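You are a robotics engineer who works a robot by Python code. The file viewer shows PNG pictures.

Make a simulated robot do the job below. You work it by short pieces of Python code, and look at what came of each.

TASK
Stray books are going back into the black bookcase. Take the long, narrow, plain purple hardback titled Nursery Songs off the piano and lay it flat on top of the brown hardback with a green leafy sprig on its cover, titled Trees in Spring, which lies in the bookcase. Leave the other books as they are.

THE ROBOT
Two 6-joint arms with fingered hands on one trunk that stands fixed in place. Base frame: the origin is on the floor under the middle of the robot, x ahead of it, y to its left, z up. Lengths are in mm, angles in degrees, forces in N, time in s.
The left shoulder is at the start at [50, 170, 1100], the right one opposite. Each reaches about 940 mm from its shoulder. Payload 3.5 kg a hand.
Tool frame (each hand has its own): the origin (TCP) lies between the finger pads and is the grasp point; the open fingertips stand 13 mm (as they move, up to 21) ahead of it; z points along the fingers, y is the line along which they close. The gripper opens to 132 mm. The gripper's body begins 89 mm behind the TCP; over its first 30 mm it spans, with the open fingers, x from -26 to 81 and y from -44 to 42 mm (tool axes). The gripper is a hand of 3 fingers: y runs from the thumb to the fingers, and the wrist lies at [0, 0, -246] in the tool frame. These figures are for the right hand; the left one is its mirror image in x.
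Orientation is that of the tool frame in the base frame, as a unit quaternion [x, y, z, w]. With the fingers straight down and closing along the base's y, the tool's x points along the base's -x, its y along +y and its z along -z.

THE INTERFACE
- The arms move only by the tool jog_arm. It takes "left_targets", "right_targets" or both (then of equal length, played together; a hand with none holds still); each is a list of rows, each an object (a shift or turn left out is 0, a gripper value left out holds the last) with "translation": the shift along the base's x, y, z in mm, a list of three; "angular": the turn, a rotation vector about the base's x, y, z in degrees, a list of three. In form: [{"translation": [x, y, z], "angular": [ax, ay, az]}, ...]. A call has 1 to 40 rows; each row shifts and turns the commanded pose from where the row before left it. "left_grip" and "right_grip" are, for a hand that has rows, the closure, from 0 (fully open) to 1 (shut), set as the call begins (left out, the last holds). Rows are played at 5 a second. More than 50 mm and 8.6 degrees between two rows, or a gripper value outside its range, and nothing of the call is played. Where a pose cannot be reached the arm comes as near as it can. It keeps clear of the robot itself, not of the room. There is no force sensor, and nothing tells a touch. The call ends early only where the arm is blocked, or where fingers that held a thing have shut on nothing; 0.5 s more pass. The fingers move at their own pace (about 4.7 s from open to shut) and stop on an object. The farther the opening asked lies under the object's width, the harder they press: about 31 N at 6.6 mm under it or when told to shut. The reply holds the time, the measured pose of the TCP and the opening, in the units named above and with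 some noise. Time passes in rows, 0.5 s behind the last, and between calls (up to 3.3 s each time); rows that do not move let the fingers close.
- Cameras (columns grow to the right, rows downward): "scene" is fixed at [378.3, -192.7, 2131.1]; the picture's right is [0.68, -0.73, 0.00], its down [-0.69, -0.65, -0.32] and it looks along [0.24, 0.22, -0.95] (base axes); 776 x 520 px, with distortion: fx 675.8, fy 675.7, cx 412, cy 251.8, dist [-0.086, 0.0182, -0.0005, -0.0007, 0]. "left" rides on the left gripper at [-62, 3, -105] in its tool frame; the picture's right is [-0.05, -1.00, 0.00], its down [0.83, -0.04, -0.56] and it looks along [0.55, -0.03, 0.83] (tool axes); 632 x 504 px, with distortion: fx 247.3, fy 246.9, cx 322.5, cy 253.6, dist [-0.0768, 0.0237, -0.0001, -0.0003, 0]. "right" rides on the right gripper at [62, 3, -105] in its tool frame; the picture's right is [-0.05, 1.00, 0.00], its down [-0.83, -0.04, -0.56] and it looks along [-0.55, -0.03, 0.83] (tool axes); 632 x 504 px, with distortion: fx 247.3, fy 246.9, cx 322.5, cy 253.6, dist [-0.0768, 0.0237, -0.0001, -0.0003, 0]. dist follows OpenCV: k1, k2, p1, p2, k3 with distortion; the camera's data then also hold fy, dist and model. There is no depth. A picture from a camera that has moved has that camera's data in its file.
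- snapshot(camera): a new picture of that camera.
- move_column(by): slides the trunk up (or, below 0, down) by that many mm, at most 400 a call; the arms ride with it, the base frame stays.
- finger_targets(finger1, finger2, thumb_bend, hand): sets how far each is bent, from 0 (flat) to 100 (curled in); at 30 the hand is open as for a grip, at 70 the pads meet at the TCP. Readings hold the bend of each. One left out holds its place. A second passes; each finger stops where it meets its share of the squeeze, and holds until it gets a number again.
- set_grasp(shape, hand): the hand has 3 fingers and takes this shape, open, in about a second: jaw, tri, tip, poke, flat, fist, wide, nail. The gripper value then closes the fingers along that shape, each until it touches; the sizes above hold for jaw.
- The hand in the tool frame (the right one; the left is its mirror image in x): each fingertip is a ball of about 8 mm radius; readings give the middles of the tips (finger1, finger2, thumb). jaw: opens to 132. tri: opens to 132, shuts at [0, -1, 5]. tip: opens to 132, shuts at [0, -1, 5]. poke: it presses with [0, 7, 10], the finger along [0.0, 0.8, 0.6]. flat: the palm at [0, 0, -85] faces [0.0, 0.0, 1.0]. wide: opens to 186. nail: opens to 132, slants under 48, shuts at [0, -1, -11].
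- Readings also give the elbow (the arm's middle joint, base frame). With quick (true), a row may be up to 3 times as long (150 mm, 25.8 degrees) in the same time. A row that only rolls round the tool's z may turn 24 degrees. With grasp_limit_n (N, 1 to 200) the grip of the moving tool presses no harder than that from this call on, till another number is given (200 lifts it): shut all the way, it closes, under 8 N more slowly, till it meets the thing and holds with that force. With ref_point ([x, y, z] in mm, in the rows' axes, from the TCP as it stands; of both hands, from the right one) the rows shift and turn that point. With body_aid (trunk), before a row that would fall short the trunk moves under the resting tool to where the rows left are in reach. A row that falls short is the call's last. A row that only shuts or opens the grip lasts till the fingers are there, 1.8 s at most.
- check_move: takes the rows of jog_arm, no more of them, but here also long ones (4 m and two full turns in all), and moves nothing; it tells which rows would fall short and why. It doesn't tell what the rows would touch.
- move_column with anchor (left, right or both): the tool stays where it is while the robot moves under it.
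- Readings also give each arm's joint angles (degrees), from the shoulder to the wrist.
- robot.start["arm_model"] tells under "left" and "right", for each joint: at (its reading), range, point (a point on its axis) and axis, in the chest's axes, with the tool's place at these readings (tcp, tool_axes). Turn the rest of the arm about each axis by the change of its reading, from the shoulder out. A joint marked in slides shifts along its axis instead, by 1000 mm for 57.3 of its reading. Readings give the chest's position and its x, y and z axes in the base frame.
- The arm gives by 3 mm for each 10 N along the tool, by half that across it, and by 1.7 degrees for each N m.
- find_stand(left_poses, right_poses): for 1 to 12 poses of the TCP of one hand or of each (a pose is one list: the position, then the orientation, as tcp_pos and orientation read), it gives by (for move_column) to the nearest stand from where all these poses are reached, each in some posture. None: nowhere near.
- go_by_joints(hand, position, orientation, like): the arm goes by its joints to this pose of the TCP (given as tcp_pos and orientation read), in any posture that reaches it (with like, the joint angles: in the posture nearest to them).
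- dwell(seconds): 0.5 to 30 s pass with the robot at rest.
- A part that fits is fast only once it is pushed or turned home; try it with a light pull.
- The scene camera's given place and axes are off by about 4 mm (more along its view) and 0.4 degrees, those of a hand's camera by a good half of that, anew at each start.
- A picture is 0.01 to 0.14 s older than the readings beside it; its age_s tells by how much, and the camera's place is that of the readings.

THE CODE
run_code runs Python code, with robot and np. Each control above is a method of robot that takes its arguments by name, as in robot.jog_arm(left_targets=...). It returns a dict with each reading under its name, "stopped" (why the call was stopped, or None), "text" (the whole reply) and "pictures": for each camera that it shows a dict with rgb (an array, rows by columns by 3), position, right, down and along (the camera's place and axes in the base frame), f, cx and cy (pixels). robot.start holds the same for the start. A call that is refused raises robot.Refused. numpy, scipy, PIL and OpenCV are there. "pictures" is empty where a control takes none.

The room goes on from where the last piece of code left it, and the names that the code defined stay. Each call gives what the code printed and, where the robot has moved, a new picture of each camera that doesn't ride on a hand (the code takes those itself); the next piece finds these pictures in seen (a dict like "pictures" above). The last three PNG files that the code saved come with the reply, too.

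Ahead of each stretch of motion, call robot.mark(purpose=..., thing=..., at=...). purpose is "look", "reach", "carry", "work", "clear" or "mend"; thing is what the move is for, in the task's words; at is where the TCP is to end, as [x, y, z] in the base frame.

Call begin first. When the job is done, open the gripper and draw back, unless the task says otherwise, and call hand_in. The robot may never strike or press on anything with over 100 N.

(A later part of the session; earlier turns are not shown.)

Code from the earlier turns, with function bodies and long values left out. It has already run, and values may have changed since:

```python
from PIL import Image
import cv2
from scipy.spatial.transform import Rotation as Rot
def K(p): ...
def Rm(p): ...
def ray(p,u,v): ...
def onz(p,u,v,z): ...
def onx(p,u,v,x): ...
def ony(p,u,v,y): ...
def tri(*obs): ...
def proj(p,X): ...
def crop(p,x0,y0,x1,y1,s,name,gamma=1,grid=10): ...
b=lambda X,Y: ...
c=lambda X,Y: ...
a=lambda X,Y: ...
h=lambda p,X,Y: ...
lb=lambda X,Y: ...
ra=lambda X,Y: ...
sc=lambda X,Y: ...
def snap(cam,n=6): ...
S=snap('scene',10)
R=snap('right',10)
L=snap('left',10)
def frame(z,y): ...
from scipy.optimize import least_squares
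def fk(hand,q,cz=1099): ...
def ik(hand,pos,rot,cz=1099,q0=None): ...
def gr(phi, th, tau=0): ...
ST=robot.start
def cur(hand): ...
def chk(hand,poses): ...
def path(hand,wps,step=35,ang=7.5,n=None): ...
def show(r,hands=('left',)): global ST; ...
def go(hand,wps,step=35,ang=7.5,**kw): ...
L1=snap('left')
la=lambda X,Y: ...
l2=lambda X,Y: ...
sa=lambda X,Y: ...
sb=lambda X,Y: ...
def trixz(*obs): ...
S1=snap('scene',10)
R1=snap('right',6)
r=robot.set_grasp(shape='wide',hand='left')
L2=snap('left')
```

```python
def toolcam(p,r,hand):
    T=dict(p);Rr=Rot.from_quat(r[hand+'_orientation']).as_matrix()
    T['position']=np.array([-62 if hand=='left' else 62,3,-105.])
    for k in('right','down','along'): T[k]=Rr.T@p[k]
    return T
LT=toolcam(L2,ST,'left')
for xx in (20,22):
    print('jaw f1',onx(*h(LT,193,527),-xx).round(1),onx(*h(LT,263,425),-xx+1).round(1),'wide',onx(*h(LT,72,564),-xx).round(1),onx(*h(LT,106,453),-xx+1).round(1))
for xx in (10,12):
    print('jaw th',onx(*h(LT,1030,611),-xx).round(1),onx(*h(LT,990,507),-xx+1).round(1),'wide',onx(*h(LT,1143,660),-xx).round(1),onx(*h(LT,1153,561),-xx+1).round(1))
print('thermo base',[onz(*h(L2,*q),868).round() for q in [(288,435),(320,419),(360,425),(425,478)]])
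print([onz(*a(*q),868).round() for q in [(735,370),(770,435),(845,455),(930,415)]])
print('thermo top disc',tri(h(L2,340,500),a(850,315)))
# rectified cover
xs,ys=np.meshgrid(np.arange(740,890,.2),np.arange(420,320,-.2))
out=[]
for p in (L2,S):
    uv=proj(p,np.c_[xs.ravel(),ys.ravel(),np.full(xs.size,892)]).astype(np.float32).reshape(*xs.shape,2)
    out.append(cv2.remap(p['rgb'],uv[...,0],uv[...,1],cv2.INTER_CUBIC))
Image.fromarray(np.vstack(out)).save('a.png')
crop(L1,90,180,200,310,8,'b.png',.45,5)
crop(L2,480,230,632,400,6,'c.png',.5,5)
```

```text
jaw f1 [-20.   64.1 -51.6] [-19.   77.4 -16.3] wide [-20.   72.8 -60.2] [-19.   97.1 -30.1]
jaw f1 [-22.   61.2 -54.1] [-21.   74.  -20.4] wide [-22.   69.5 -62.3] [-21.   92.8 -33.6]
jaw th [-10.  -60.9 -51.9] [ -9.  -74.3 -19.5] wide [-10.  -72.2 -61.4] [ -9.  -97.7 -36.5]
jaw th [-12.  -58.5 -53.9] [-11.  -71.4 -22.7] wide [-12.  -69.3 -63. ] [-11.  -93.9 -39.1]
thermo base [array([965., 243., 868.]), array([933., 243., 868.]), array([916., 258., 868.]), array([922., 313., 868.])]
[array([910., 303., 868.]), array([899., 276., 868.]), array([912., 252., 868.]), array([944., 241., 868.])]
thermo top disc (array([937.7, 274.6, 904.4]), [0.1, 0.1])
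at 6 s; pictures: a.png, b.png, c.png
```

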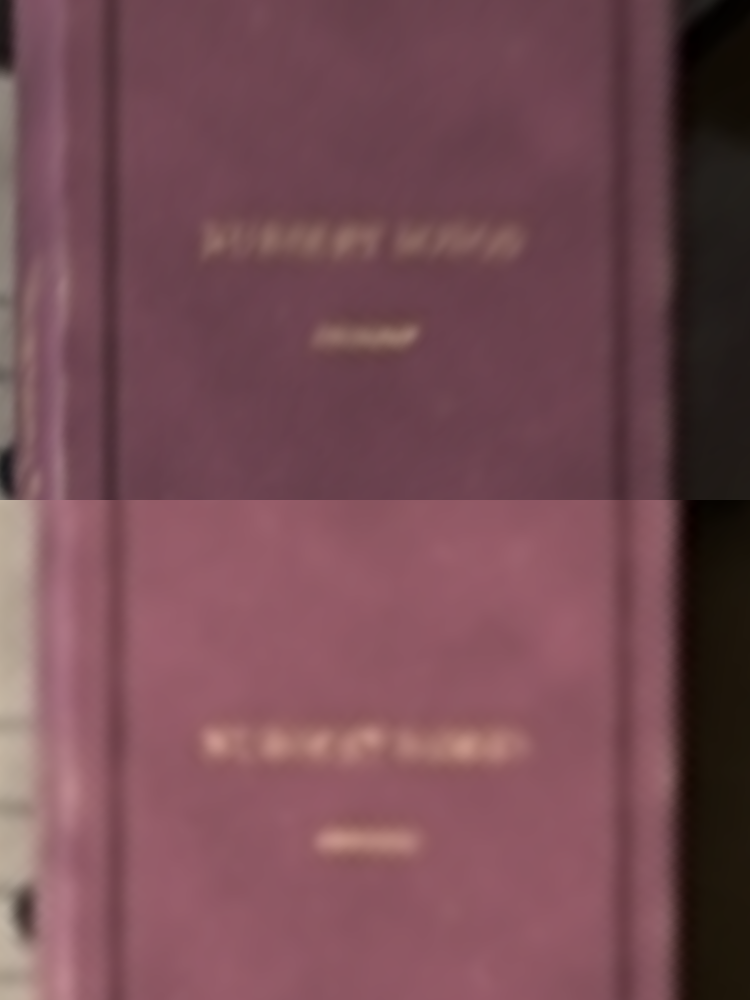

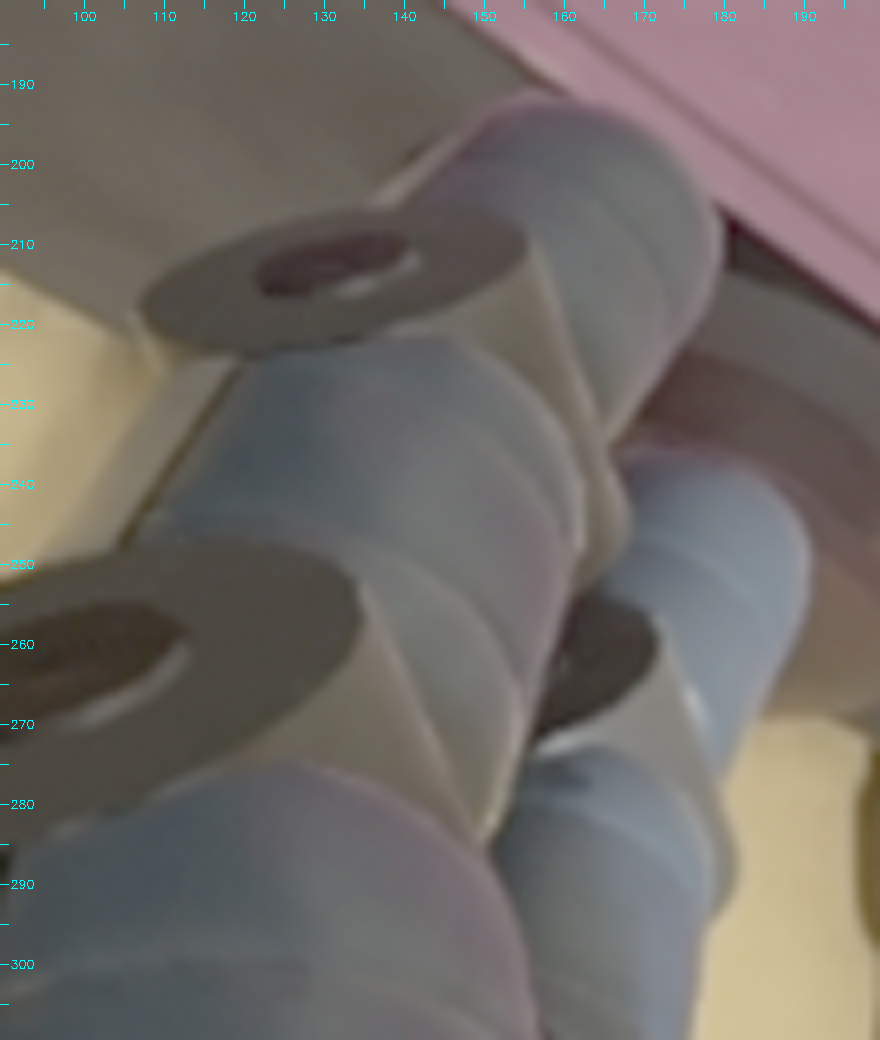

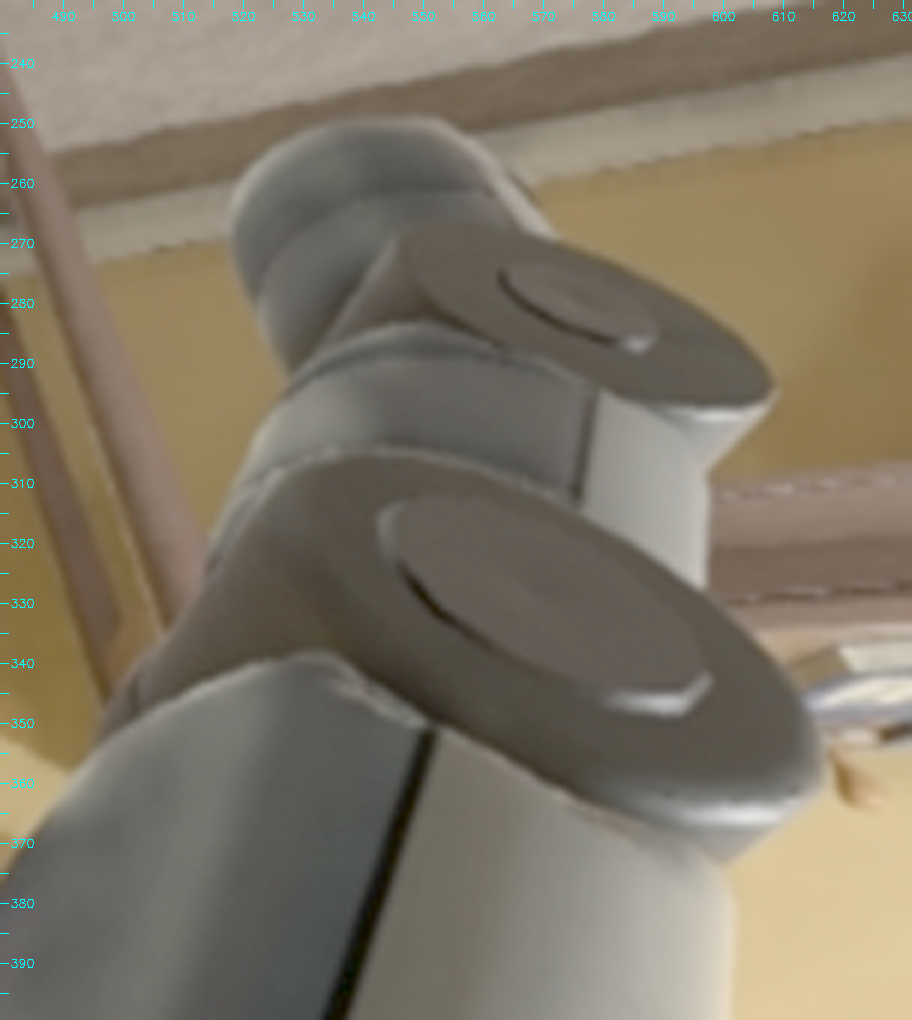

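```python
ST1=dict(ST)
tb=lambda X,Y:(90+X/8-.5,180+Y/8-.5); tc=lambda X,Y:(480+X/6-.5,230+Y/6-.5); hh=lambda X,Y:(X/2-.5,Y/2-.5)
SIL=[([-12,74.3,5],0,[tb(*q) for q in [(550,95),(620,110),(690,170),(722,240)]]),
([11.6,74.2,4.6],0,[tb(*q) for q in [(680,442),(750,455),(795,510),(810,570)]]),
([-.2,-102.1,-15.5],1,[tc(*q) for q in [(232,205),(260,160),(320,128),(400,118)]]),
([-.4,-75,3.8],1,[hh(*q) for q in [(906,490),(920,465),(950,456)]]),
([-11.9,102,-12.7],0,[hh(*q) for q in [(150,405),(185,412),(207,440)]])]
for p,n in [(S,'s'),(S1,'s'),(L,'l'),(L1,'l'),(L2,'l'),(LT,'l'),(R,'r'),(R1,'r')]: p['n']=n
def corr(p,x):
    i={'s':0,'l':6,'r':12}[p['n']];M=Rm(p);q=dict(p)
    q['position']=p['position']+M.T@x[i:i+3]
    M2=(M.T@Rot.from_rotvec(np.radians(x[i+3:i+6])).as_matrix()).T
    q['right'],q['down'],q['along']=M2;return q
OBS={'f_nl':[l2(722,498),sa(458,524)],'f_fl':[l2(226,604),sa(932,98)],'f_nr':[la(443,530),sb(482,500)],'f_fr':[(L1,632/6-.5,60+474/6-.5),sb(955,35)],
't1':[l2(152,336),ra(828,660),a(465,413)],'t2':[l2(268,305),ra(877,606),a(420,450)],
'c_fr':[(L1,434/6-.5,60+397/6-.5)],'c_fl':[l2(230,648),a(356,143)],'c_nr':[la(335,180)],'c_nl':[l2(805,530)],
'm_nr':[la(808,198),lb(497,50),sb(335,685)],'m_nl':[l2(868,360),sa(350,722)],'m_mid':[h(L1,641,322),ra(642,382),a(468,765)],
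'key':[h(S,724,541),lb(147,595),h(R,1041,295)],'panel':[b(717,323),c(428,477),lb(1065,277)],'leaf':[b(685,362),c(473,470),lb(1152,207)],
'bk1':[h(L1,731,57),lb(42,402),a(443,1066)],'bk2':[h(L1,750,118),h(L,743,158),a(394,1022)],'bk3':[h(L1,765,169),h(L,709,156),a(343,975)],
'rail':[l2(582,635),a(135,158)]}
TOP=['f_nl','f_fl','f_nr','f_fr','t1','t2','c_fr','c_fl','c_nr','c_nl'];MAG=['m_nr','m_nl','m_mid']
def ba(OBS,SIL,groups):
    names=list(OBS);X0=[tri(*OBS[n])[0] if len(OBS[n])>1 else onz(*OBS[n][0],890) for n in names]
    sig=np.r_[4,4,6,.4,.4,.4,[2.3]*3,[.23]*3,[2.3]*3,[.23]*3]
    def f(v):
        x=v[:18];rad=v[18:20];X=dict(zip(names,v[20:].reshape(-1,3)));res=[x/sig,(rad-[8.3,9.1])/.5]
        for n in names:
            for p,u,vv in OBS[n]: res.append((proj(corr(p,x),X[n])[0]-[u,vv])/.6)
        T=corr(LT,x)
        for cc,k,pts in SIL:
            for u,vv in pts:
                o,d=ray(T,u,vv);res.append([(np.linalg.norm(np.cross(np.array(cc)-o,d))-rad[k])/.8])
        for g in groups:
            z=np.array([X[n][2] for n in g]);res.append((z-z.mean())/.5)
        return np.concatenate(res)
    s=least_squares(f,np.r_[np.zeros(18),8.3,9.1,np.ravel(X0)],loss='soft_l1')
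    print('cost',s.cost,len(s.fun));print(s.x[:18].reshape(3,6).round(2),s.x[18:20])
    X=dict(zip(names,s.x[20:].reshape(-1,3)))
    for n in names: print(n,X[n].round(1),[np.round(np.linalg.norm(proj(corr(p,s.x),X[n])[0]-[u,v]),1).item() for p,u,v in OBS[n]])
    return s.x[:18],X
CX,XX=ba(OBS,SIL,[TOP,MAG])
print(onx(corr(L1,CX),*la(440,78)[1:],XX['c_nr'][0]))
```

```text
cost 20.132564387433323 145
[[ 0.32  0.03 -1.39  0.02 -0.22  0.09]
 [ 1.06 -1.13  5.15 -0.09  0.13  0.2 ]
 [-0.13  0.99 -0.87 -0.05 -0.04  0.01]] [8.26902097 8.64686398]
f_nl [762.4 443.2 889.2] [0.1, 0.1]
f_fl [863.4 443.2 889.3] [0.1, 0.2]
f_nr [761.7 166.7 889.2] [0.1, 0.3]
f_fr [861.4 166.1 889.2] [0.1, 0.3]
t1 [822.8 356.4 889.3] [0.2, 0.3, 0.3]
t2 [802.3 357.1 889.3] [0.1, 0.2, 0.4]
c_fr [871.7 149.6 889.3] [0.0]
c_fl [874.1 461.3 889.3] [0.1, 0.1]
c_nr [751.7 150.1 889.3] [0.0]
c_nl [753.1 460.6 889.3] [0.0]
m_nr [732.6 166.8 868.3] [0.2, 0.2, 0.6]
m_nl [734.1 442.3 868.4] [0.3, 0.3]
m_mid [735.1 270.9 868.2] [0.5, 0.5, 1.1]
key [616.7 183.6 759.2] [0.2, 0.9, 0.6]
panel [ 749.6 -228.1  587. ] [0.6, 0.4, 0.0]
leaf [ 769.9 -245.5  587.5] [0.2, 0.0, 0.1]
bk1 [670.  229.4 763.2] [0.2, 0.1, 1.2]
bk2 [669.9 255.8 764.1] [0.2, 0.1, 0.7]
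bk3 [669.9 282.1 763.5] [0.2, 0.2, 0.9]
rail [823.8 526.3 869.3] [0.1, 0.2]
[751.65946739 149.77952646 867.06947777]
at 6 s; pictures: none, as the robot has not moved
```

```python
from scipy.optimize import minimize,brentq
FT={'b':[2,30,50,70],'y':[102,74.2,41.5,8],'z':[-12.3,4.8,12,5],'a':[30,6,-22,-50]}
TT={'b':[0,30,50,70],'y':[102.1,75,42,9],'z':[-15.5,3.8,11,4],'a':[32,8,-21,-50]}
from scipy.interpolate import CubicSpline
def mk(D): return (lambda b_:np.interp(b_,D['b'],D['y'])),CubicSpline(D['y'][::-1],D['z'][::-1]),(lambda b_:np.interp(b_,D['b'],D['a']))
FM=[mk(FT),mk(FT),mk(TT)]
def finger(i,bb):
    fy,fz,fa=FM[i];y=fy(bb);z=float(fz(y));an=np.radians(fa(bb));s=-1 if i==2 else 1
    tip=np.array([[-12,12,0][i],s*y,z]);return tip,tip-25*np.array([0,s*np.sin(an),np.cos(an)])
LO=np.array([751.5,150,867.5]);HI=np.array([873,461,889.3]);RAD=[8.3,8.3,8.9];tt=np.linspace(0,1,101)[:,None]
def contact(i,bb,p,r):
    t,j=finger(i,bb);pts=p+r.apply(t)+tt*r.apply(j-t);cp=np.clip(pts,LO,HI);d=np.linalg.norm(cp-pts,axis=1);k=d.argmin()
    return d[k]-RAD[i],cp[k],(cp[k]-pts[k])/max(d[k],1e-9),pts[0]
def closeall(p,r):
    out=[]
    for i in range(3):
        if contact(i,0,p,r)[0]<0 or contact(i,70,p,r)[0]>0: return None
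        bb=brentq(lambda b_:contact(i,b_,p,r)[0],0,70);out.append((bb,)+contact(i,bb,p,r)[1:])
    return out
def minmu(cs,W=6,N=28):
    com=(LO+HI)/2
    def eq(v):
        F=v[:9].reshape(3,3);return np.r_[F.sum(0)-[0,0,W],sum(np.cross(c_[1]-com,f) for c_,f in zip(cs,F))/50,F[0]@cs[0][2]-N/2,F[1]@cs[1][2]-N/2]
    def ine(v):
        F=v[:9].reshape(3,3);return [v[9]*(f@c_[2])-np.linalg.norm(f-(f@c_[2])*c_[2]+1e-6) for c_,f in zip(cs,F)]
    s=minimize(lambda v:v[9],np.r_[cs[0][2]*14,cs[1][2]*14,cs[2][2]*28,1],constraints=[{'type':'eq','fun':eq},{'type':'ineq','fun':ine}],method='SLSQP');return s.x[9]
def design(phi,th,z1=876.5,zt=880,reach=697,ymid=303):
    def pose(v): return v[:3],gr(phi,th,v[3])
    def f(v):
        p,r=pose(v);w=p+r.apply([0,0,-246]);t=[p+r.apply(finger(i,v[4+i])[0]) for i in range(3)]
        return [np.linalg.norm(w-[50,169.8,1099.7])-reach,t[0][2]-z1,t[2][2]-zt,(t[0][1]+t[1][1]+2*t[2][1])/4-ymid,t[0][0]-883,t[1][0]-881.5,t[2][0]-741]
    v=least_squares(f,[830,300,885,5,40,42,12]).x;return pose(v)+(v[3],)
for th in (28,32,35,38):
    for phi in (-16,-19,-22,-25,-28):
        p,r,tau=design(phi,th);cs=closeall(p,r)
        if cs is None: continue
        cam=min((p+r.apply([-81,y,-89]))[2] for y in(-20,25))-889.3
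        print(th,phi,p.round(1),round(tau,1),'bend',[round(c_[0]) for c_ in cs],'z2',cs[1][3][2].round(1),'gam',[round(np.degrees(np.arcsin(-c_[2][2]))) for c_ in cs],'mu',round(minmu(cs),2),'cam',round(cam))
```

```text
28 -16 [838.5 295.4 887.4] 15.4 bend [49, 51, 1] z2 893.0 gam [0, 27, 11] mu 0.78 cam 32
28 -19 [838.  294.1 886.4] 14.2 bend [48, 51, 0] z2 891.4 gam [3, 15, 11] mu 0.51 cam 32
28 -22 [837.2 293.  885.4] 12.8 bend [46, 50, 0] z2 889.7 gam [6, 3, 11] mu 0.44 cam 31
28 -25 [836.1 292.1 884.3] 11.5 bend [43, 50, 0] z2 887.8 gam [9, 0, 11] mu 0.5 cam 31
32 -16 [838.8 295.6 887.6] 14.9 bend [49, 52, 0] z2 893.8 gam [0, 33, 13] mu 0.9 cam 25
32 -19 [838.5 294.2 886.6] 13.5 bend [48, 51, 0] z2 892.1 gam [3, 20, 12] mu 0.62 cam 24
32 -22 [837.9 293.  885.6] 12.0 bend [47, 51, 0] z2 890.2 gam [5, 6, 12] mu 0.45 cam 24
32 -28 [824.1 295.8 882.4] 5.1 bend [29, 40, 12] z2 885.2 gam [26, 13, 4] mu 0.76 cam 24
35 -16 [824.9 297.  886.8] 10.4 bend [39, 43, 17] z2 894.2 gam [14, 36, 0] mu 1.04 cam 20
35 -19 [827.7 295.9 886.1] 9.7 bend [39, 44, 13] z2 892.2 gam [13, 21, 3] mu 0.64 cam 20
35 -22 [829.9 294.7 885.2] 8.8 bend [40, 45, 9] z2 890.1 gam [15, 6, 6] mu 0.45 cam 19
35 -25 [831.8 293.5 884.2] 7.9 bend [39, 47, 6] z2 888.0 gam [16, 4, 8] mu 0.5 cam 18
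38 -16 [801.3 303.1 884.4] 2.8 bend [12, 25, 37] z2 893.7 gam [38, 32, 0] mu 0.81 cam 14
38 -22 [819.4 297.6 884.6] 4.8 bend [29, 38, 21] z2 889.7 gam [28, 15, 0] mu 0.65 cam 14
at 6 s; pictures: none, as the robot has not moved
```

```python
Sc,L2c=corr(S,CX),corr(L2,CX)
for z in (866,872):
    pts=[onz(L2c,*hh(*q),z)[:2] for q in [(288,435),(320,419),(360,425),(425,478)]]+[onz(Sc,*a(*q)[1:],z)[:2] for q in [(735,370),(770,435),(845,455),(930,415)]]
    s=least_squares(lambda v:np.linalg.norm(np.array(pts)-v[:2],axis=1)-v[2],[940,280,38]);print(z,s.x,s.fun.round(1))
def design2(phi,th,bt,z1,zt,ymid=304):
    def f(v):
        p,r=v[:3],gr(phi,th,v[3]);t=[p+r.apply(finger(i,bb)[0]) for i,bb in enumerate([v[4],v[5],bt])]
        return [t[0][2]-z1,t[2][2]-zt,(t[0][1]+t[1][1]+2*t[2][1])/4-ymid,t[0][0]-884.5,t[1][0]-881.5,t[2][0]-741]
    v=least_squares(f,[830,300,885,5,40,42]).x;return v[:3],gr(phi,th,v[3]),v[3]
for phi,th,bt in [(-24,34,7),(-24,35,7),(-24,36,7),(-25,35,7)]:
    p,r,tau=design2(phi,th,bt,875.5,880.5);cs=closeall(p,r)
    print(phi,th,p.round(1),tau,'reach',np.linalg.norm(p+r.apply([0,0,-246])-[50,169.8,1099.7]),[(round(c_[0],1),c_[3].round(1)) for c_ in cs],minmu(cs),ik('left',p,r))
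    print(chk('left',[(p+[0,0,35],r),(p,r)])[:200])
Rside=Rot.from_euler('z',40,degrees=True)*Rot.from_quat([0,1,0,0])
print(ik('right',np.array([520,-500,1020]),Rside),chk('right',[([520,-500,1020],Rside)]))
```

```text
866 [941.66646574 284.27251876  40.5598391 ] [ 2.4 -1.2 -3.7 -2.   0.5  3.7  1.9 -1.5]
872 [935.94116756 280.63712028  39.31346766] [ 1.5  0.4 -0.8 -0.7 -0.1  1.6 -0.3 -1.7]
-24 34 [831.  295.2 883.4] 6.599159773977335 reach 703.8262695742263 [(38.7, array([885.1, 266.2, 875.7])), (46.1, array([881.5, 290.8, 886. ])), (7.1, array([741.1, 329.3, 880.4]))] 0.49522784293849 [  0.7  88.9   0.   16.3 -29.8 -70.4 -17.2]
left hand would fall short: row 1, 2 (row 1: joint 3 at its end (1 is at the shoulder); short by 12.0 mm and 1.0 degrees; no clear posture reaches the last pose from here; it does with the tool turned
-24 35 [831.  295.2 883.6] 6.613358171037762 reach 702.6558333812383 [(38.8, array([885.2, 266.4, 875.8])), (46.1, array([881.5, 290.9, 886.4])), (7.2, array([741.2, 329.2, 880.4]))] 0.49287958779857577 [  0.5  88.7   0.   16.2 -30.9 -70.  -16.5]
left hand would fall short: row 1, 2 (row 1: joint 3 at its end (1 is at the shoulder); short by 10.0 mm and 1.0 degrees; no clear posture reaches the last pose from here; it does with the tool turned
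-24 36 [831.1 295.2 883.7] 6.62444268972624 reach 701.5448559572318 [(38.8, array([885.3, 266.6, 875.8])), (46.1, array([881.5, 290.9, 886.8])), (7.2, array([741.2, 329. , 880.4]))] 0.48979098816173533 [  0.2  88.5   0.   16.1 -32.  -69.7 -15.8]
left hand would fall short: row 1, 2 (row 1: joint 3 at its end (1 is at the shoulder); short by 9.0 mm and 1.0 degrees; no clear posture reaches the last pose from here; it does with the tool turned 
-25 35 [830.4 295.2 883.3] 6.457403656845703 reach 700.4933288770097 [(37.4, array([885.8, 264.2, 876. ])), (45.6, array([881.6, 289.5, 886.2])), (7.3, array([741.3, 330.7, 880.3]))] 0.5438588115954827 [  0.6  88.7   0.   16.1 -30.6 -69.6 -17.5]
left hand would fall short: row 1, 2 (row 1: joint 3 at its end (1 is at the shoulder); short by 7.0 mm and 1.0 degrees; no clear posture reaches the last pose from here; it does with the tool turned 
[  35.   106.2   -0.    10.2   -0.  -106.2 -165. ] every row is in reach
right fingertips at the last pose, as now bent (base frame): [[464.0, -450.0, 1016.0], [482.0, -435.0, 1016.0], [569.0, -557.0, 1018.0]]
at 6 s; pictures: scene
```

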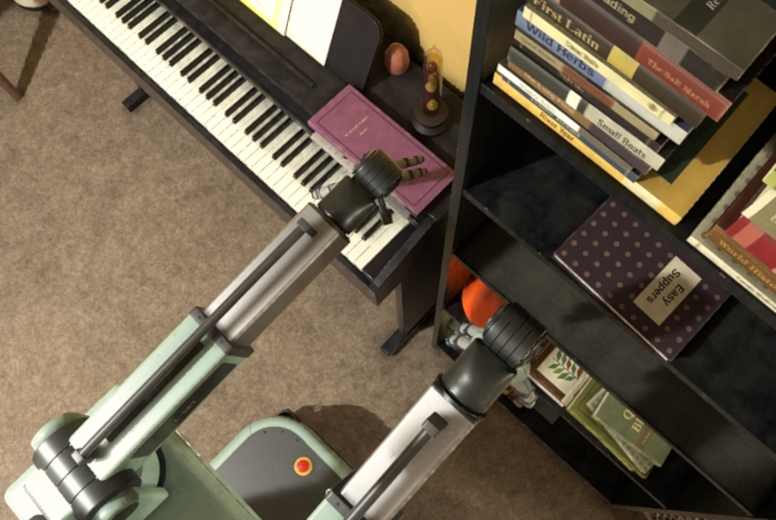

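```python
for phi,th,bt,z1,zt in [(-24,37,5,876,879.5),(-24,38,5,876,879.5),(-24.5,37,6,876,879.5),(-25,37,6,876,880),(-24,38,6,876.5,879.5),(-23,39,5,875.5,879.5)]:
    p,r,tau=design2(phi,th,bt,z1,zt);cs=closeall(p,r)
    print(phi,th,p.round(1),round(tau,2),'reach',np.linalg.norm(p+r.apply([0,0,-246])-[50,169.8,1099.7]).round(1),[(round(c_[0],1),c_[3].round(1)) for c_ in cs],round(minmu(cs),2),'cam',min((p+r.apply([-81,y,-89]))[2] for y in(-20,25))-889.3)
    print('   sens',[round(minmu(closeall(p+d,r)),2) for d in ([0,0,2],[0,0,-2],[2,0,0],[-3,0,0],[0,6,0],[0,-6,0])],chk('left',[(p+[0,0,35],r),(p,r)])[:60].split('\n')[0])
```

```text
-24 37 [833.2 294.6 883.8] 7.84 reach 698.8 [(41.0, array([884.7, 268.1, 876.1])), (47.6, array([881.4, 291.5, 887.8])), (4.9, array([740.9, 328.2, 879.5]))] 0.47 cam 13.938674069191165
   sens [np.float64(0.47), np.float64(0.48), np.float64(0.49), np.float64(0.51), np.float64(0.48), np.float64(0.47)] every row is in reach
-24 38 [833.3 294.6 884. ] 7.84 reach 697.9 [(41.1, array([884.8, 268.4, 876.1])), (47.7, array([881.4, 291.5, 888.2])), (5.0, array([741. , 328. , 879.5]))] 0.46 cam 12.006220980405828
   sens [np.float64(0.47), np.float64(0.46), np.float64(0.49), np.float64(0.52), np.float64(0.47), np.float64(0.47)] every row is in reach
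-24.5 37 [831.9 294.8 883.7] 7.44 reach 697.6 [(39.3, array([885.4, 266.4, 876.3])), (46.6, array([881.5, 290.5, 887.6])), (6.2, array([741.2, 329.3, 879.4]))] 0.5 cam 13.918298937134068
   sens [np.float64(0.5), np.float64(0.5), np.float64(0.5), np.float64(0.55), np.float64(0.51), np.float64(0.51)] every row is in reach
-25 37 [831.6 294.8 883.7] 7.18 reach 697.1 [(38.7, array([885.6, 265.4, 876.4])), (46.4, array([881.5, 289.9, 887.5])), (6.3, array([741.3, 330. , 879.9]))] 0.51 cam 14.081549295051218
   sens [np.float64(0.51), np.float64(0.52), np.float64(0.5), np.float64(0.58), np.float64(0.53), np.float64(0.52)] every row is in reach
-24 38 [832.2 294.8 884.2] 7.7 reach 697.2 [(40.1, array([885. , 267.8, 876.7])), (46.9, array([881.4, 291.2, 888.6])), (6.2, array([741.2, 328.3, 879.4]))] 0.48 cam 12.316015291865256
   sens [np.float64(0.5), np.float64(0.48), np.float64(0.47), np.float64(0.53), np.float64(0.49), np.float64(0.49)] every row is in reach
-23 39 [833.9 294.7 884. ] 7.77 reach 700.1 [(42.3, array([884.3, 270.6, 875.4])), (48.1, array([881.3, 292.8, 888.3])), (4.8, array([740.8, 326.4, 879.6]))] 0.44 cam 9.981074573969181
   sens [np.float64(0.45), np.float64(0.46), np.float64(0.47), np.float64(0.47), np.float64(0.45), np.float64(0.44)] left hand would fall short: row 1, 2 (row 1: joint 3 at its
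at 6 s; pictures: scene
```

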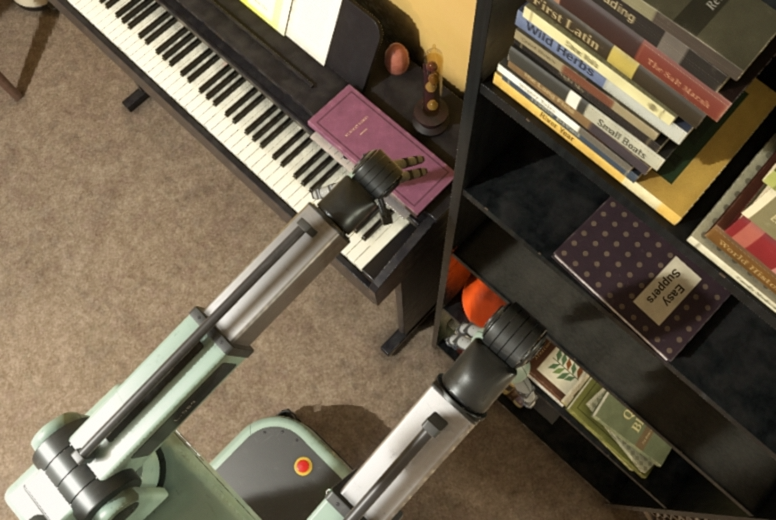

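```python
Gp,Gr=np.array([833.,294.6,884.]),gr(-24,38,7.8)
robot.mark(purpose='reach',thing='purple hardback Nursery Songs',at=[833,295,884])
show(robot.finger_targets(finger1=38,finger2=44,thumb_bend=0,hand='left'))
Rside=Rot.from_euler('z',30,degrees=True)*Rot.from_quat([0,1,0,0])
rr,_,_=path('right',[([510,-500,1020],Rside)],n=12)
lr,PP,RR=path('left',[(Gp+[0,0,34],Gr)],n=12)
t=robot.check_move(left_targets=lr,right_targets=rr)['text'];print(t)
if t.startswith('every'):
    show(robot.jog_arm(left_targets=lr,right_targets=rr),('left','right'))
    L3=snap('left');R3=snap('right');L3['n']='l';R3['n']='r';ST3=dict(ST)
    crop(L3,0,0,632,504,2,'a.png',.7,20);crop(R3,0,0,632,504,2,'b.png',.7,20)
```

```text
t 7.2 stopped None chest [0.4, -0.3, 1099.0]
left {'tcp_pos': [713.5, 235.6, 985.3], 'orientation': [0.847, 0.49, 0.18, -0.101], 'width': 142.4, 'shape': 'fingers', 'bend': [38.0, 42.0, 30.0], 'fingertips': [[-11.7, 61.1, 5.3], [11.8, 54.6, 6.1], [0.1, -96.1, -9.2]], 'joint angles': [-2.0, 100.3, 0.0, 11.6, -20.8, -88.6, -29.5]}
every row is in reach
left fingertips at the last pose, as now bent (base frame): [[887.0, 263.0, 914.0], [887.0, 284.0, 927.0], [743.0, 328.0, 912.0]]
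right fingertips at the last pose, as now bent (base frame): [[463.0, -441.0, 1016.0], [484.0, -429.0, 1016.0], [548.0, -564.0, 1018.0]]
t 10.8 stopped None chest [-0.2, -0.2, 1099.7]
left {'tcp_pos': [833.3, 295.1, 918.3], 'orientation': [0.778, 0.531, 0.31, -0.125], 'width': 142.4, 'shape': 'fingers', 'bend': [38.0, 44.0, 31.0], 'fingertips': [[-11.7, 61.1, 5.3], [11.5, 50.9, 5.6], [0.1, -96.1, -9.2]], 'joint angles': [-0.3, 90.9, 0.0, 15.8, -34.0, -70.6, -15.2]}
right {'tcp_pos': [511.6, -499.7, 1020.8], 'orientation': [-0.257, 0.966, -0.003, 0.002], 'width': 131.8, 'shape': 'jaw', 'bend': [30.0, 30.0, 30.0], 'fingertips': [[11.5, 73.4, 4.7], [-11.6, 74.2, 5.0], [0.0, -75.0, 4.0]], 'joint angles': [35.5, 106.6, 0.0, 9.7, -0.1, -106.2, -155.3]}
at 11 s; pictures: scene, a.png, b.png
```

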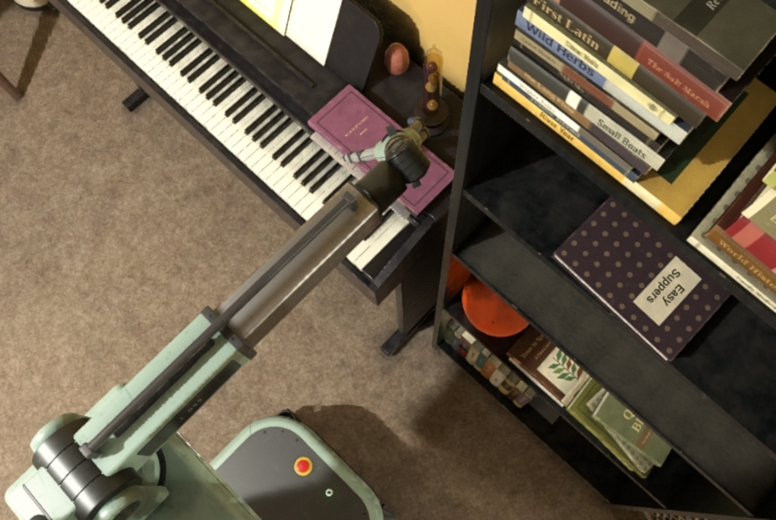

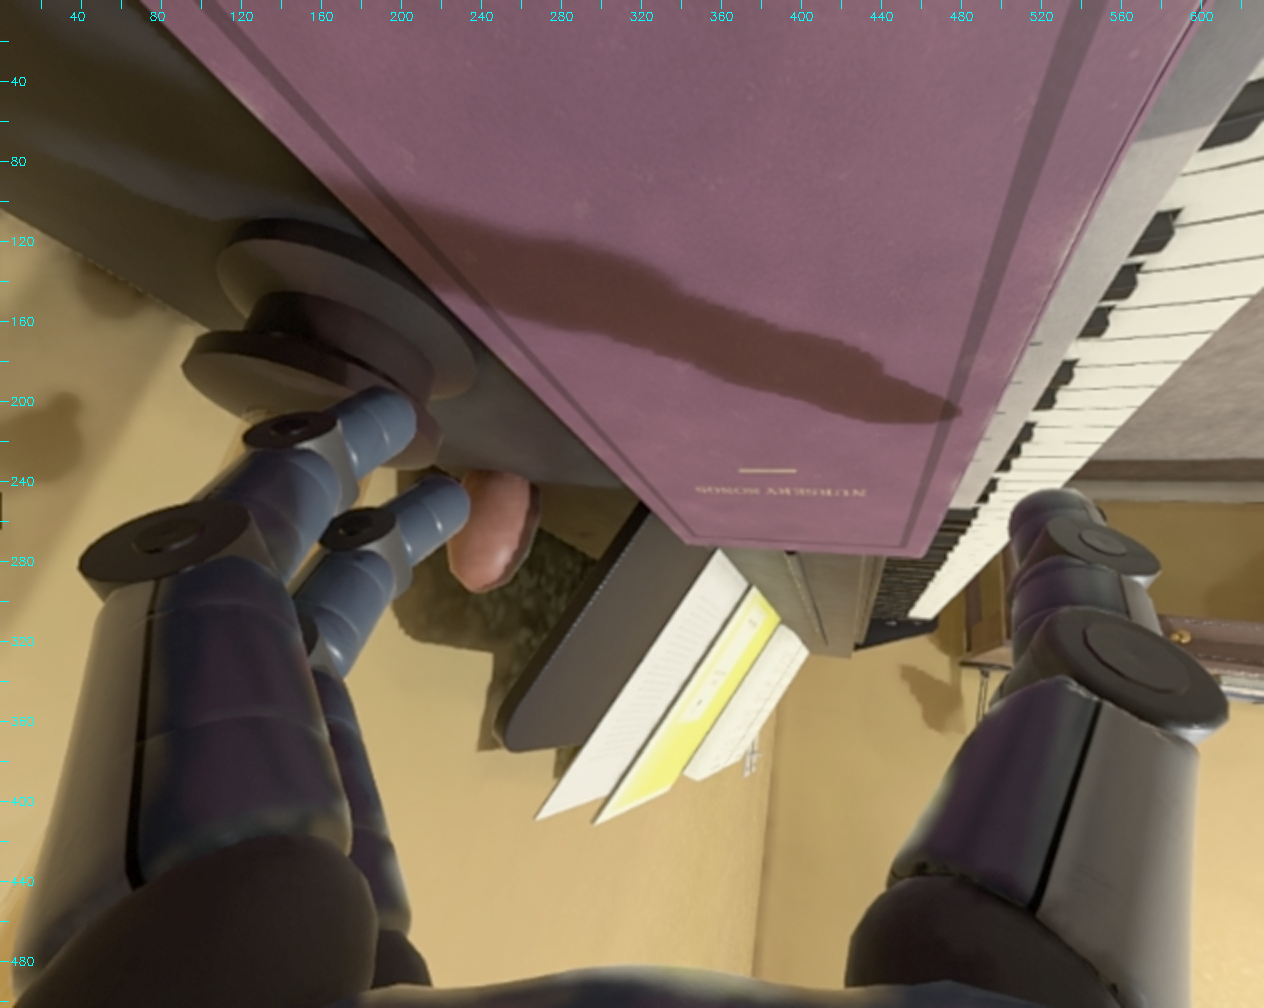

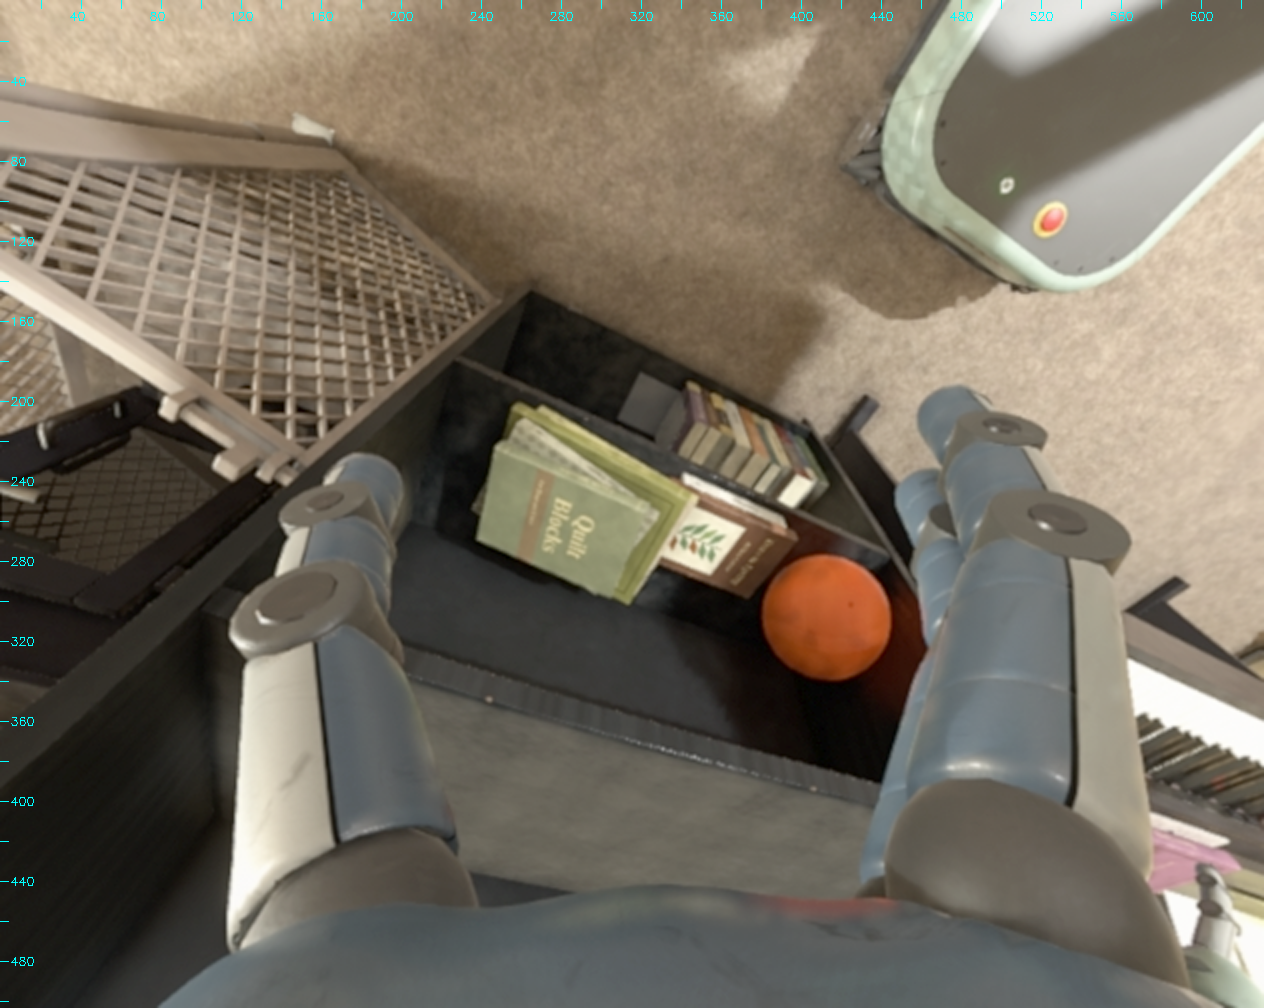

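```python
print(ST['text'])
LTc=corr(LT,CX)
def jj(X,Y,x): return onx(LTc,*hh(X,Y),x)[1:]
for nm,j2,j3,tip in [('f1 jaw',jj(193,527,-22),jj(263,425,-21),(74.3,5)),('f1 wide',jj(72,564,-22),jj(106,453,-21),(102,-12.7)),('f1 38',jj(168,535,-22),jj(290,427,-21),(61.1,5.3)),
   ('th jaw',jj(1030,611,-11),jj(990,507,-10),(-75,3.8)),('th wide',jj(1143,660,-11),jj(1153,561,-10),(-102.1,-15.5)),('th now',jj(1137,657,-11),jj(1103,541,-10),(-96.1,-9.2))]:
    m=j3-j2;d=np.array(tip)-j3
    print(nm,j2.round(1),j3.round(1),np.degrees(np.arctan2(*m)).round(),np.linalg.norm(m).round(1),np.degrees(np.arctan2(*d)).round(),np.linalg.norm(d).round(1))
print('f2 j3',jj(357,526,3))
L3c=corr(L3,CX)
print('fore edge',[onz(L3c,*hh(*q),889.3).round(1) for q in [(143,0),(400,268),(600,470),(685,545)]])
print('spine',[onz(L3c,*hh(*q),889.3).round(1) for q in [(1205,0),(1050,300),(925,556)]])
print('frame',proj(L3c,[XX[k] for k in('f_nl','f_fl','t1','t2')])*2+1)
crop(L3,60,80,280,300,5,'a.png',.45,10)
crop(L3,320,200,520,300,6,'b.png',.7,10)
crop(R3,290,220,460,350,7,'c.png',.6,10)
```

```text
clock: 10.8
left_tcp_pos: [833.3, 295.1, 918.3]
left_orientation: [0.778, 0.531, 0.31, -0.125]
left_width: 142.4
left_shape: fingers
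left_bend: [38.0, 44.0, 31.0]
left_fingertips: [[-11.7, 61.1, 5.3], [11.5, 50.9, 5.6], [0.1, -96.1, -9.2]]
left_joint angles: [-0.3, 90.9, 0.0, 15.8, -34.0, -70.6, -15.2]
left_elbow: [646.0, 165.7, 1109.9]
right_tcp_pos: [511.6, -499.7, 1020.8]
right_orientation: [-0.257, 0.966, -0.003, 0.002]
right_width: 131.8
right_shape: jaw
right_bend: [30.0, 30.0, 30.0]
right_fingertips: [[11.5, 73.4, 4.7], [-11.6, 74.2, 5.0], [0.0, -75.0, 4.0]]
right_joint angles: [35.5, 106.6, 0.0, 9.7, -0.1, -106.2, -155.3]
right_elbow: [430.8, -443.5, 1241.5]
left joints allow a turn about the tool's z of: [0.0, 0.0]
right joints allow a turn about the tool's z of: [320.0, -10.0]
trunk travel left (down, up): [-585.0, 125.0]
chest position: [-0.2, -0.2, 1099.7]
chest axes: [[1.0, 0.0, -0.0003], [0.0, 1.0, 0.0003], [0.0003, -0.0003, 1.0]]
f1 jaw [ 57.2 -51.4] [ 69.3 -19.1] 21.0 34.5 12.0 24.6
f1 wide [ 65.2 -59.1] [ 87.4 -31.5] 39.0 35.4 38.0 23.8
f1 38 [ 59.  -53.2] [ 63.9 -19.6] 8.0 34.0 -7.0 25.0
th jaw [-58.5 -50.3] [-71.2 -19.9] -23.0 33.0 -9.0 24.0
th wide [-69.1 -59.3] [-93.2 -36. ] -46.0 33.5 -23.0 22.4
th now [-68.6 -58.8] [-88.  -30.4] -34.0 34.4 -21.0 22.7
f2 j3 [ 59.34198349 -16.78629946]
fore edge [array([868.2, 203.3, 889.3]), array([871.1, 247.1, 889.3]), array([874.9, 349.1, 889.3]), array([872. , 450.5, 889.3])]
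spine [array([753.8, 239.1, 889.3]), array([753.3, 278.6, 889.3]), array([752.8, 445.2, 889.3])]
frame [[902.83211466 553.4574986 ]
 [696.23574859 542.07006743]
 [739.11801101 478.4558436 ]
 [799.01231722 479.62712705]]
at 11 s; pictures: a.png, b.png, c.png
```

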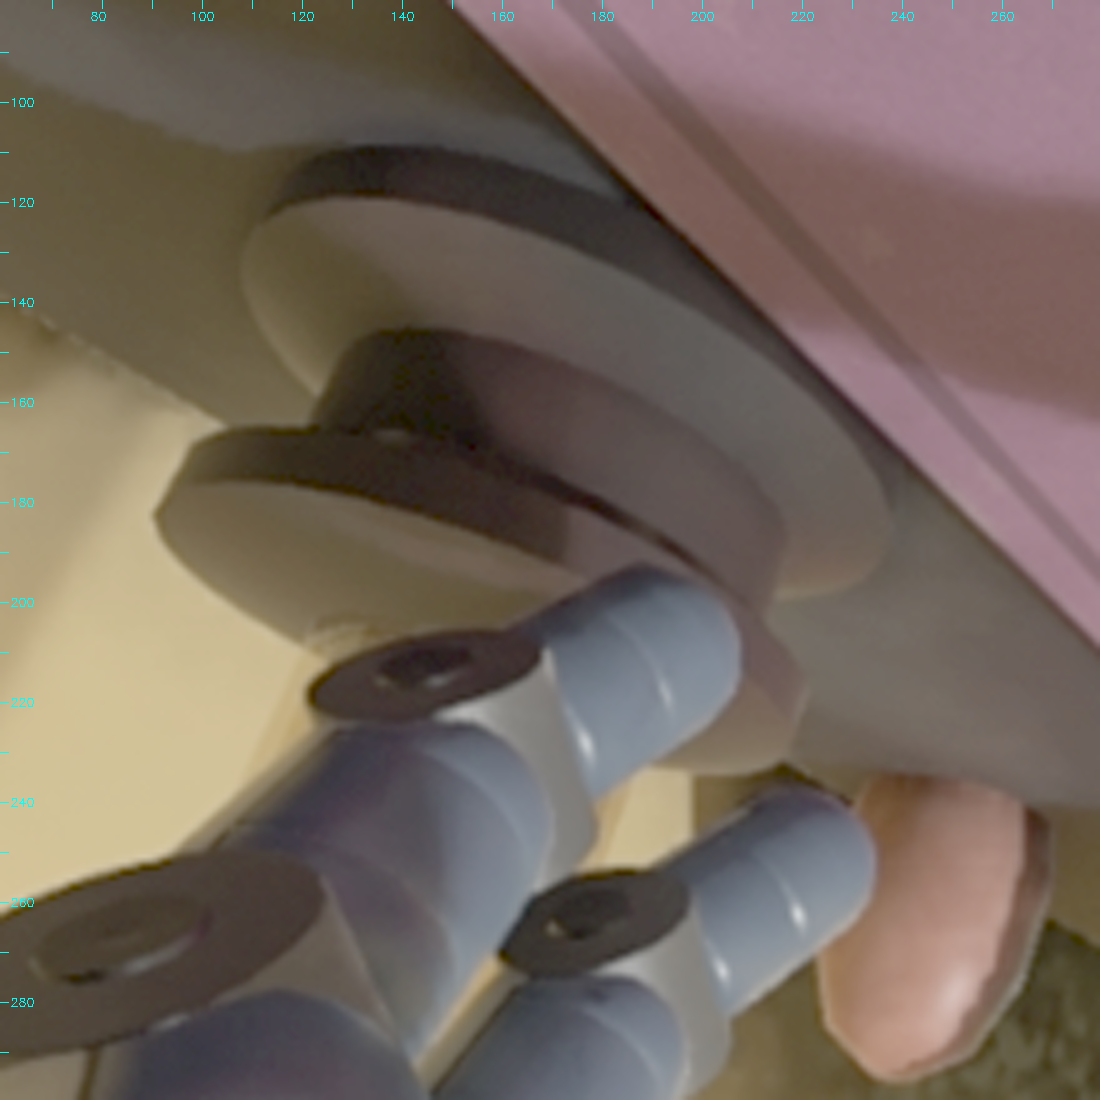

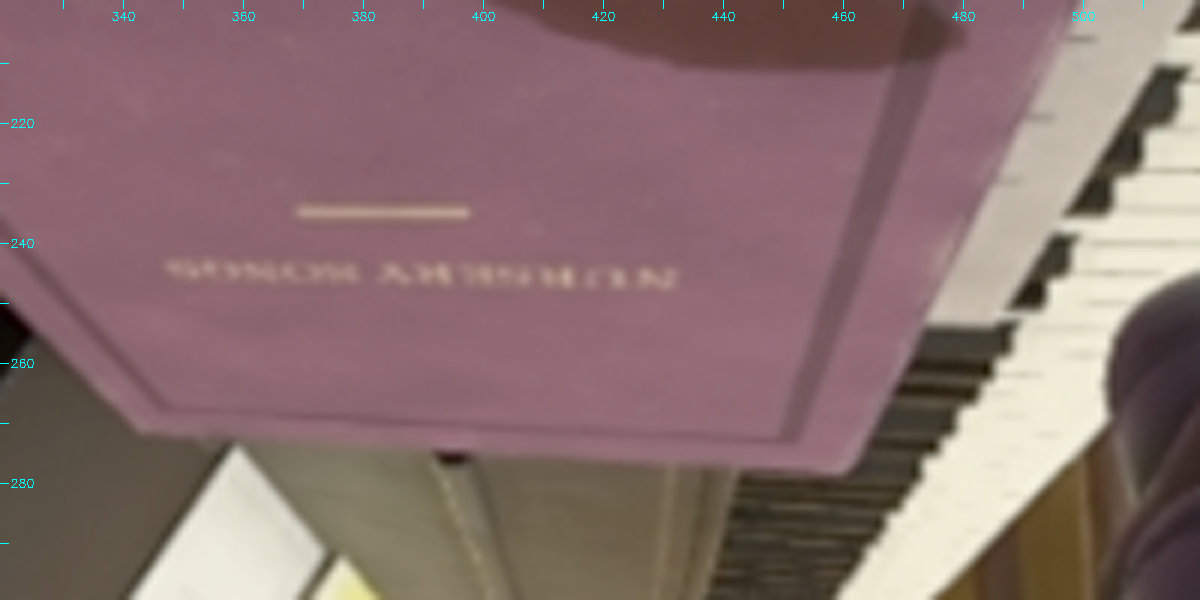

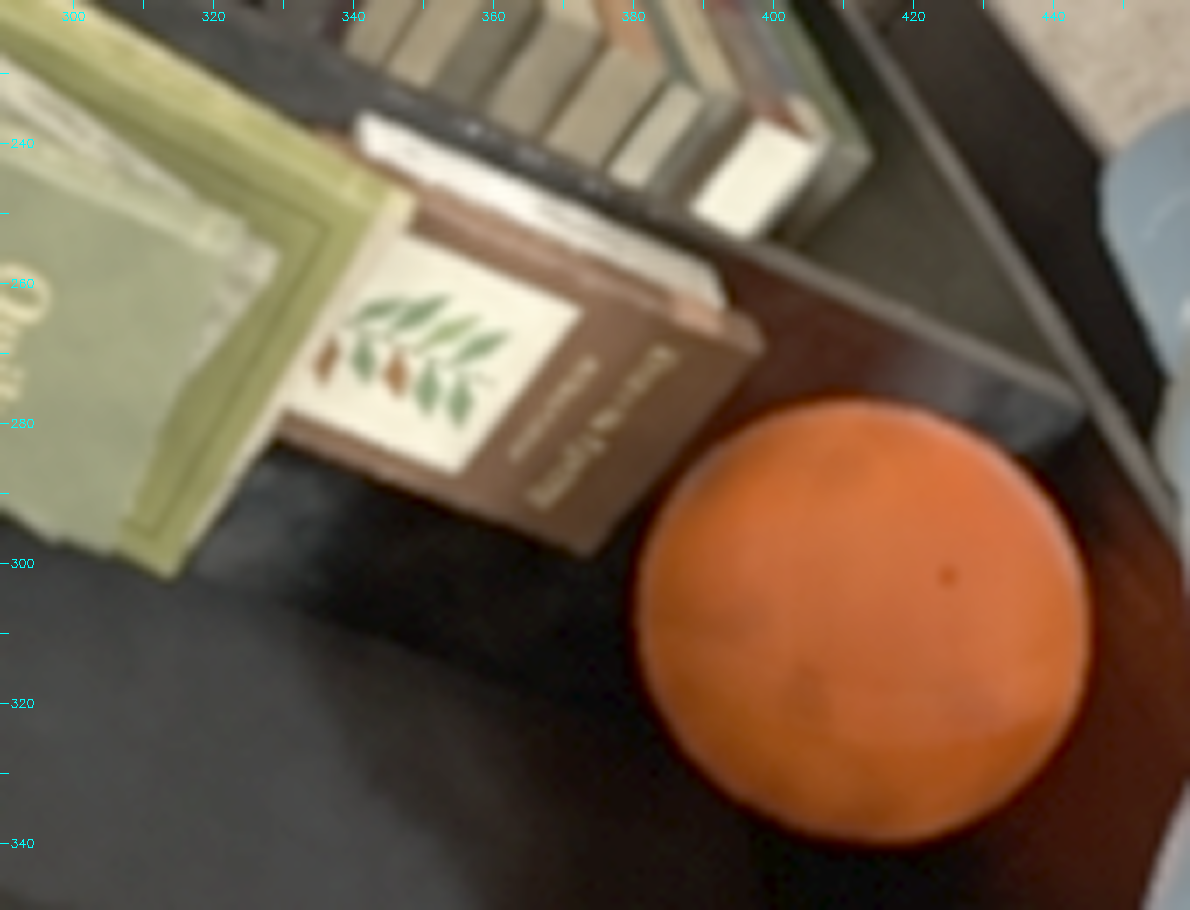

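```python
S3=snap('scene',10);S3['n']='s'
l3=lambda X,Y:(L3,320+X/6-.5,200+Y/6-.5)
l3a=lambda X,Y:(60+X/5-.5,80+Y/5-.5)
r3=lambda X,Y:(R3,290+X/7-.5,220+Y/7-.5)
rz=lambda X,Y:(R,220+X/10-.5,170+Y/10-.5)
sz=lambda X,Y:(S,520+X/10-.5,330+Y/10-.5)
O2={k:list(v) for k,v in OBS.items()}
O2['t1'].append(l3(296,211));O2['t2'].append(l3(470,213));O2['f_nl'].append(l3(789,440));O2['f_fl'].append(l3(166,409));O2['c_fl'].append(l3(140,433));O2['c_nl'].append(l3(849,474));O2['m_nl'].append(l3(997,326))
O2['panel']=[rz(830,244),sz(166,393),lb(1065,277),r3(582,313)]
O2['panel2']=[rz(863,561),r3(458,474)]
O2['leaf']=[rz(772,325),sz(282,378),lb(1152,207),r3(510,331)]
O2['red']=[rz(676,458),sz(489,341),r3(396,374)]
O2['b_nl']=[rz(1116,175),r3(764,348)]
O2['b_fl']=[rz(1130,592),r3(587,556)]
O2['ol_in']=[rz(330,288),sz(573,774),r3(327,226)]
O2['ol_n']=[rz(368,215),sz(470,797),r3(388,200)]
O2['ol_f']=[rz(525,860),r3(172,578)]
O2['pg_n']=[rz(488,200),sz(410,712),r3(415,200)]
O2['dot']=[b(999,360),r3(948,574)]
O2['shelf']=[b(1190,220),c(57,230),r3(1085,410)]
SIL2=SIL+[([-11.7,61.1,5.3],0,[l3a(*q) for q in [(680,570),(722,600),(741,650),(728,695)]]),([11.5,50.9,5.6],0,[l3a(*q) for q in [(825,790),(860,815),(875,860),(862,898)]])]
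CX,XX=ba(O2,SIL2,[TOP,MAG])
print(onx(corr(L1,CX),*la(440,78)[1:],XX['c_nr'][0]))
L3c=corr(L3,CX);zt=XX['t1'][2]
print('fore edge',[onz(L3c,*hh(*q),zt).round(1) for q in [(143,0),(400,268),(685,545)]],[onz(L3c,*l3a(*q),zt).round(1) for q in [(455,0),(800,357),(1100,650)]])
print('spine',[onz(L3c,*hh(*q),zt).round(1) for q in [(1205,0),(1050,300),(925,556)]])
Sc=corr(S,CX)
def circ(obs,x0):
    f=lambda v:[np.linalg.norm(onz(p,u,w,v[2])[:2]-v[:2])-v[3] for p,u,w in obs]
    s=least_squares(f,x0);print(s.x.round(1),s.fun.round(1))
circ([(L3c,*l3a(*q)) for q in [(242,270),(270,215),(350,196),(500,222),(700,315),(840,435),(890,520),(850,585),(290,365)]]+[(Sc,*a(*q)[1:]) for q in [(735,370),(770,435),(845,455),(930,415)]],[937,281,872,39])
circ([(L3c,*l3a(*q)) for q in [(156,517),(200,485),(280,479),(450,515),(570,563),(240,610),(805,700),(760,770)]]+[(Sc,*a(*q)[1:]) for q in [(745,320),(780,378),(845,398),(920,375),(955,310),(920,245)]],[937,281,900,33])
crop(S3,440,260,620,430,6,'a.png',.6,10)
```

```text
cost 36.902441006494755 221
[[ 0.42 -1.66 -7.62 -0.07 -0.17  0.07]
 [ 0.6  -0.82  6.86  0.23  0.    0.32]
 [-0.38 -0.12 -1.34 -0.07 -0.28  0.1 ]] [8.24421281 8.97316489]
f_nl [764.3 445.3 885. ] [0.6, 0.2, 0.5]
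f_fl [866.5 445.2 884.9] [0.4, 0.3, 0.5]
f_nr [764.2 167.1 885. ] [0.1, 0.4]
f_fr [865.3 166.2 885. ] [0.1, 0.2]
t1 [825.1 357.9 885.1] [0.8, 0.7, 0.2, 0.3]
t2 [804.8 359.  885. ] [0.6, 0.4, 0.5, 0.3]
c_fr [876.  149.4 885. ] [0.0]
c_fl [877.1 463.4 884.9] [0.4, 0.1, 0.7]
c_nr [754.  150.3 885. ] [0.0]
c_nl [754.  461.5 885.2] [1.1, 0.4]
m_nr [733.6 167.  866. ] [0.3, 0.5, 0.3]
m_nl [735.1 442.5 866. ] [0.6, 0.2, 0.4]
m_mid [736.3 271.4 865.9] [0.8, 0.9, 1.1]
key [617.4 183.7 755.5] [0.2, 0.9, 0.6]
panel [ 750.5 -231.1  582. ] [0.3, 0.3, 0.2, 0.2]
leaf [ 771.6 -249.6  580.9] [0.3, 0.1, 0.2, 0.3]
bk1 [670.7 229.7 760.6] [0.3, 0.2, 1.0]
bk2 [670.7 256.2 761.3] [0.4, 0.3, 0.7]
bk3 [670.8 282.6 760.8] [0.3, 0.2, 0.9]
rail [826.4 528.7 865.2] [0.3, 0.3]
panel2 [ 844.4 -230.9  582.2] [0.0, 0.0]
red [ 810.6 -279.8  580.8] [0.3, 0.2, 0.1]
b_nl [ 735.3 -154.2  579.1] [0.4, 0.4]
b_fl [ 860.4 -155.4  580.4] [0.2, 0.2]
ol_in [ 737.3 -352.6  623.1] [0.4, 0.3, 0.1]
ol_n [ 718.2 -338.9  623.2] [0.7, 0.5, 0.2]
ol_f [ 907.9 -330.8  631.8] [0.2, 0.1]
pg_n [ 730.1 -318.4  590.4] [0.5, 0.4, 0.2]
dot [742.3 -91.8 670.8] [0.2, 0.3]
shelf [724.   30.9 530.5] [0.1, 0.5, 0.8]
[754.03805827 149.82688728 862.22972667]
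fore edge [array([873.6, 204.5, 885.1]), array([876.6, 250.5, 885.1]), array([877.3, 461. , 885.1])] [array([873.9, 225.8, 885.1]), array([875.5, 261.8, 885.1]), array([875.5, 317.2, 885.1])]
spine [array([753.1, 242.8, 885.1]), array([752.8, 284.3, 885.1]), array([753.2, 457.4, 885.1])]
[936.5 280.5 870.6  38.8] [ 0.2  0.4  0.6  0.4 -0.1 -0.7  0.3  0.3 -0.1 -0.5  0.8 -0.7 -0.9]
[939.8 283.  901.1  36.9] [-0.3 -1.2 -0.5  0.1 -0.5  0.6  2.7 -0.4 -1.4 -0.1 -0.3  0.8  1.4 -0.9]
at 11 s; pictures: a.png
```

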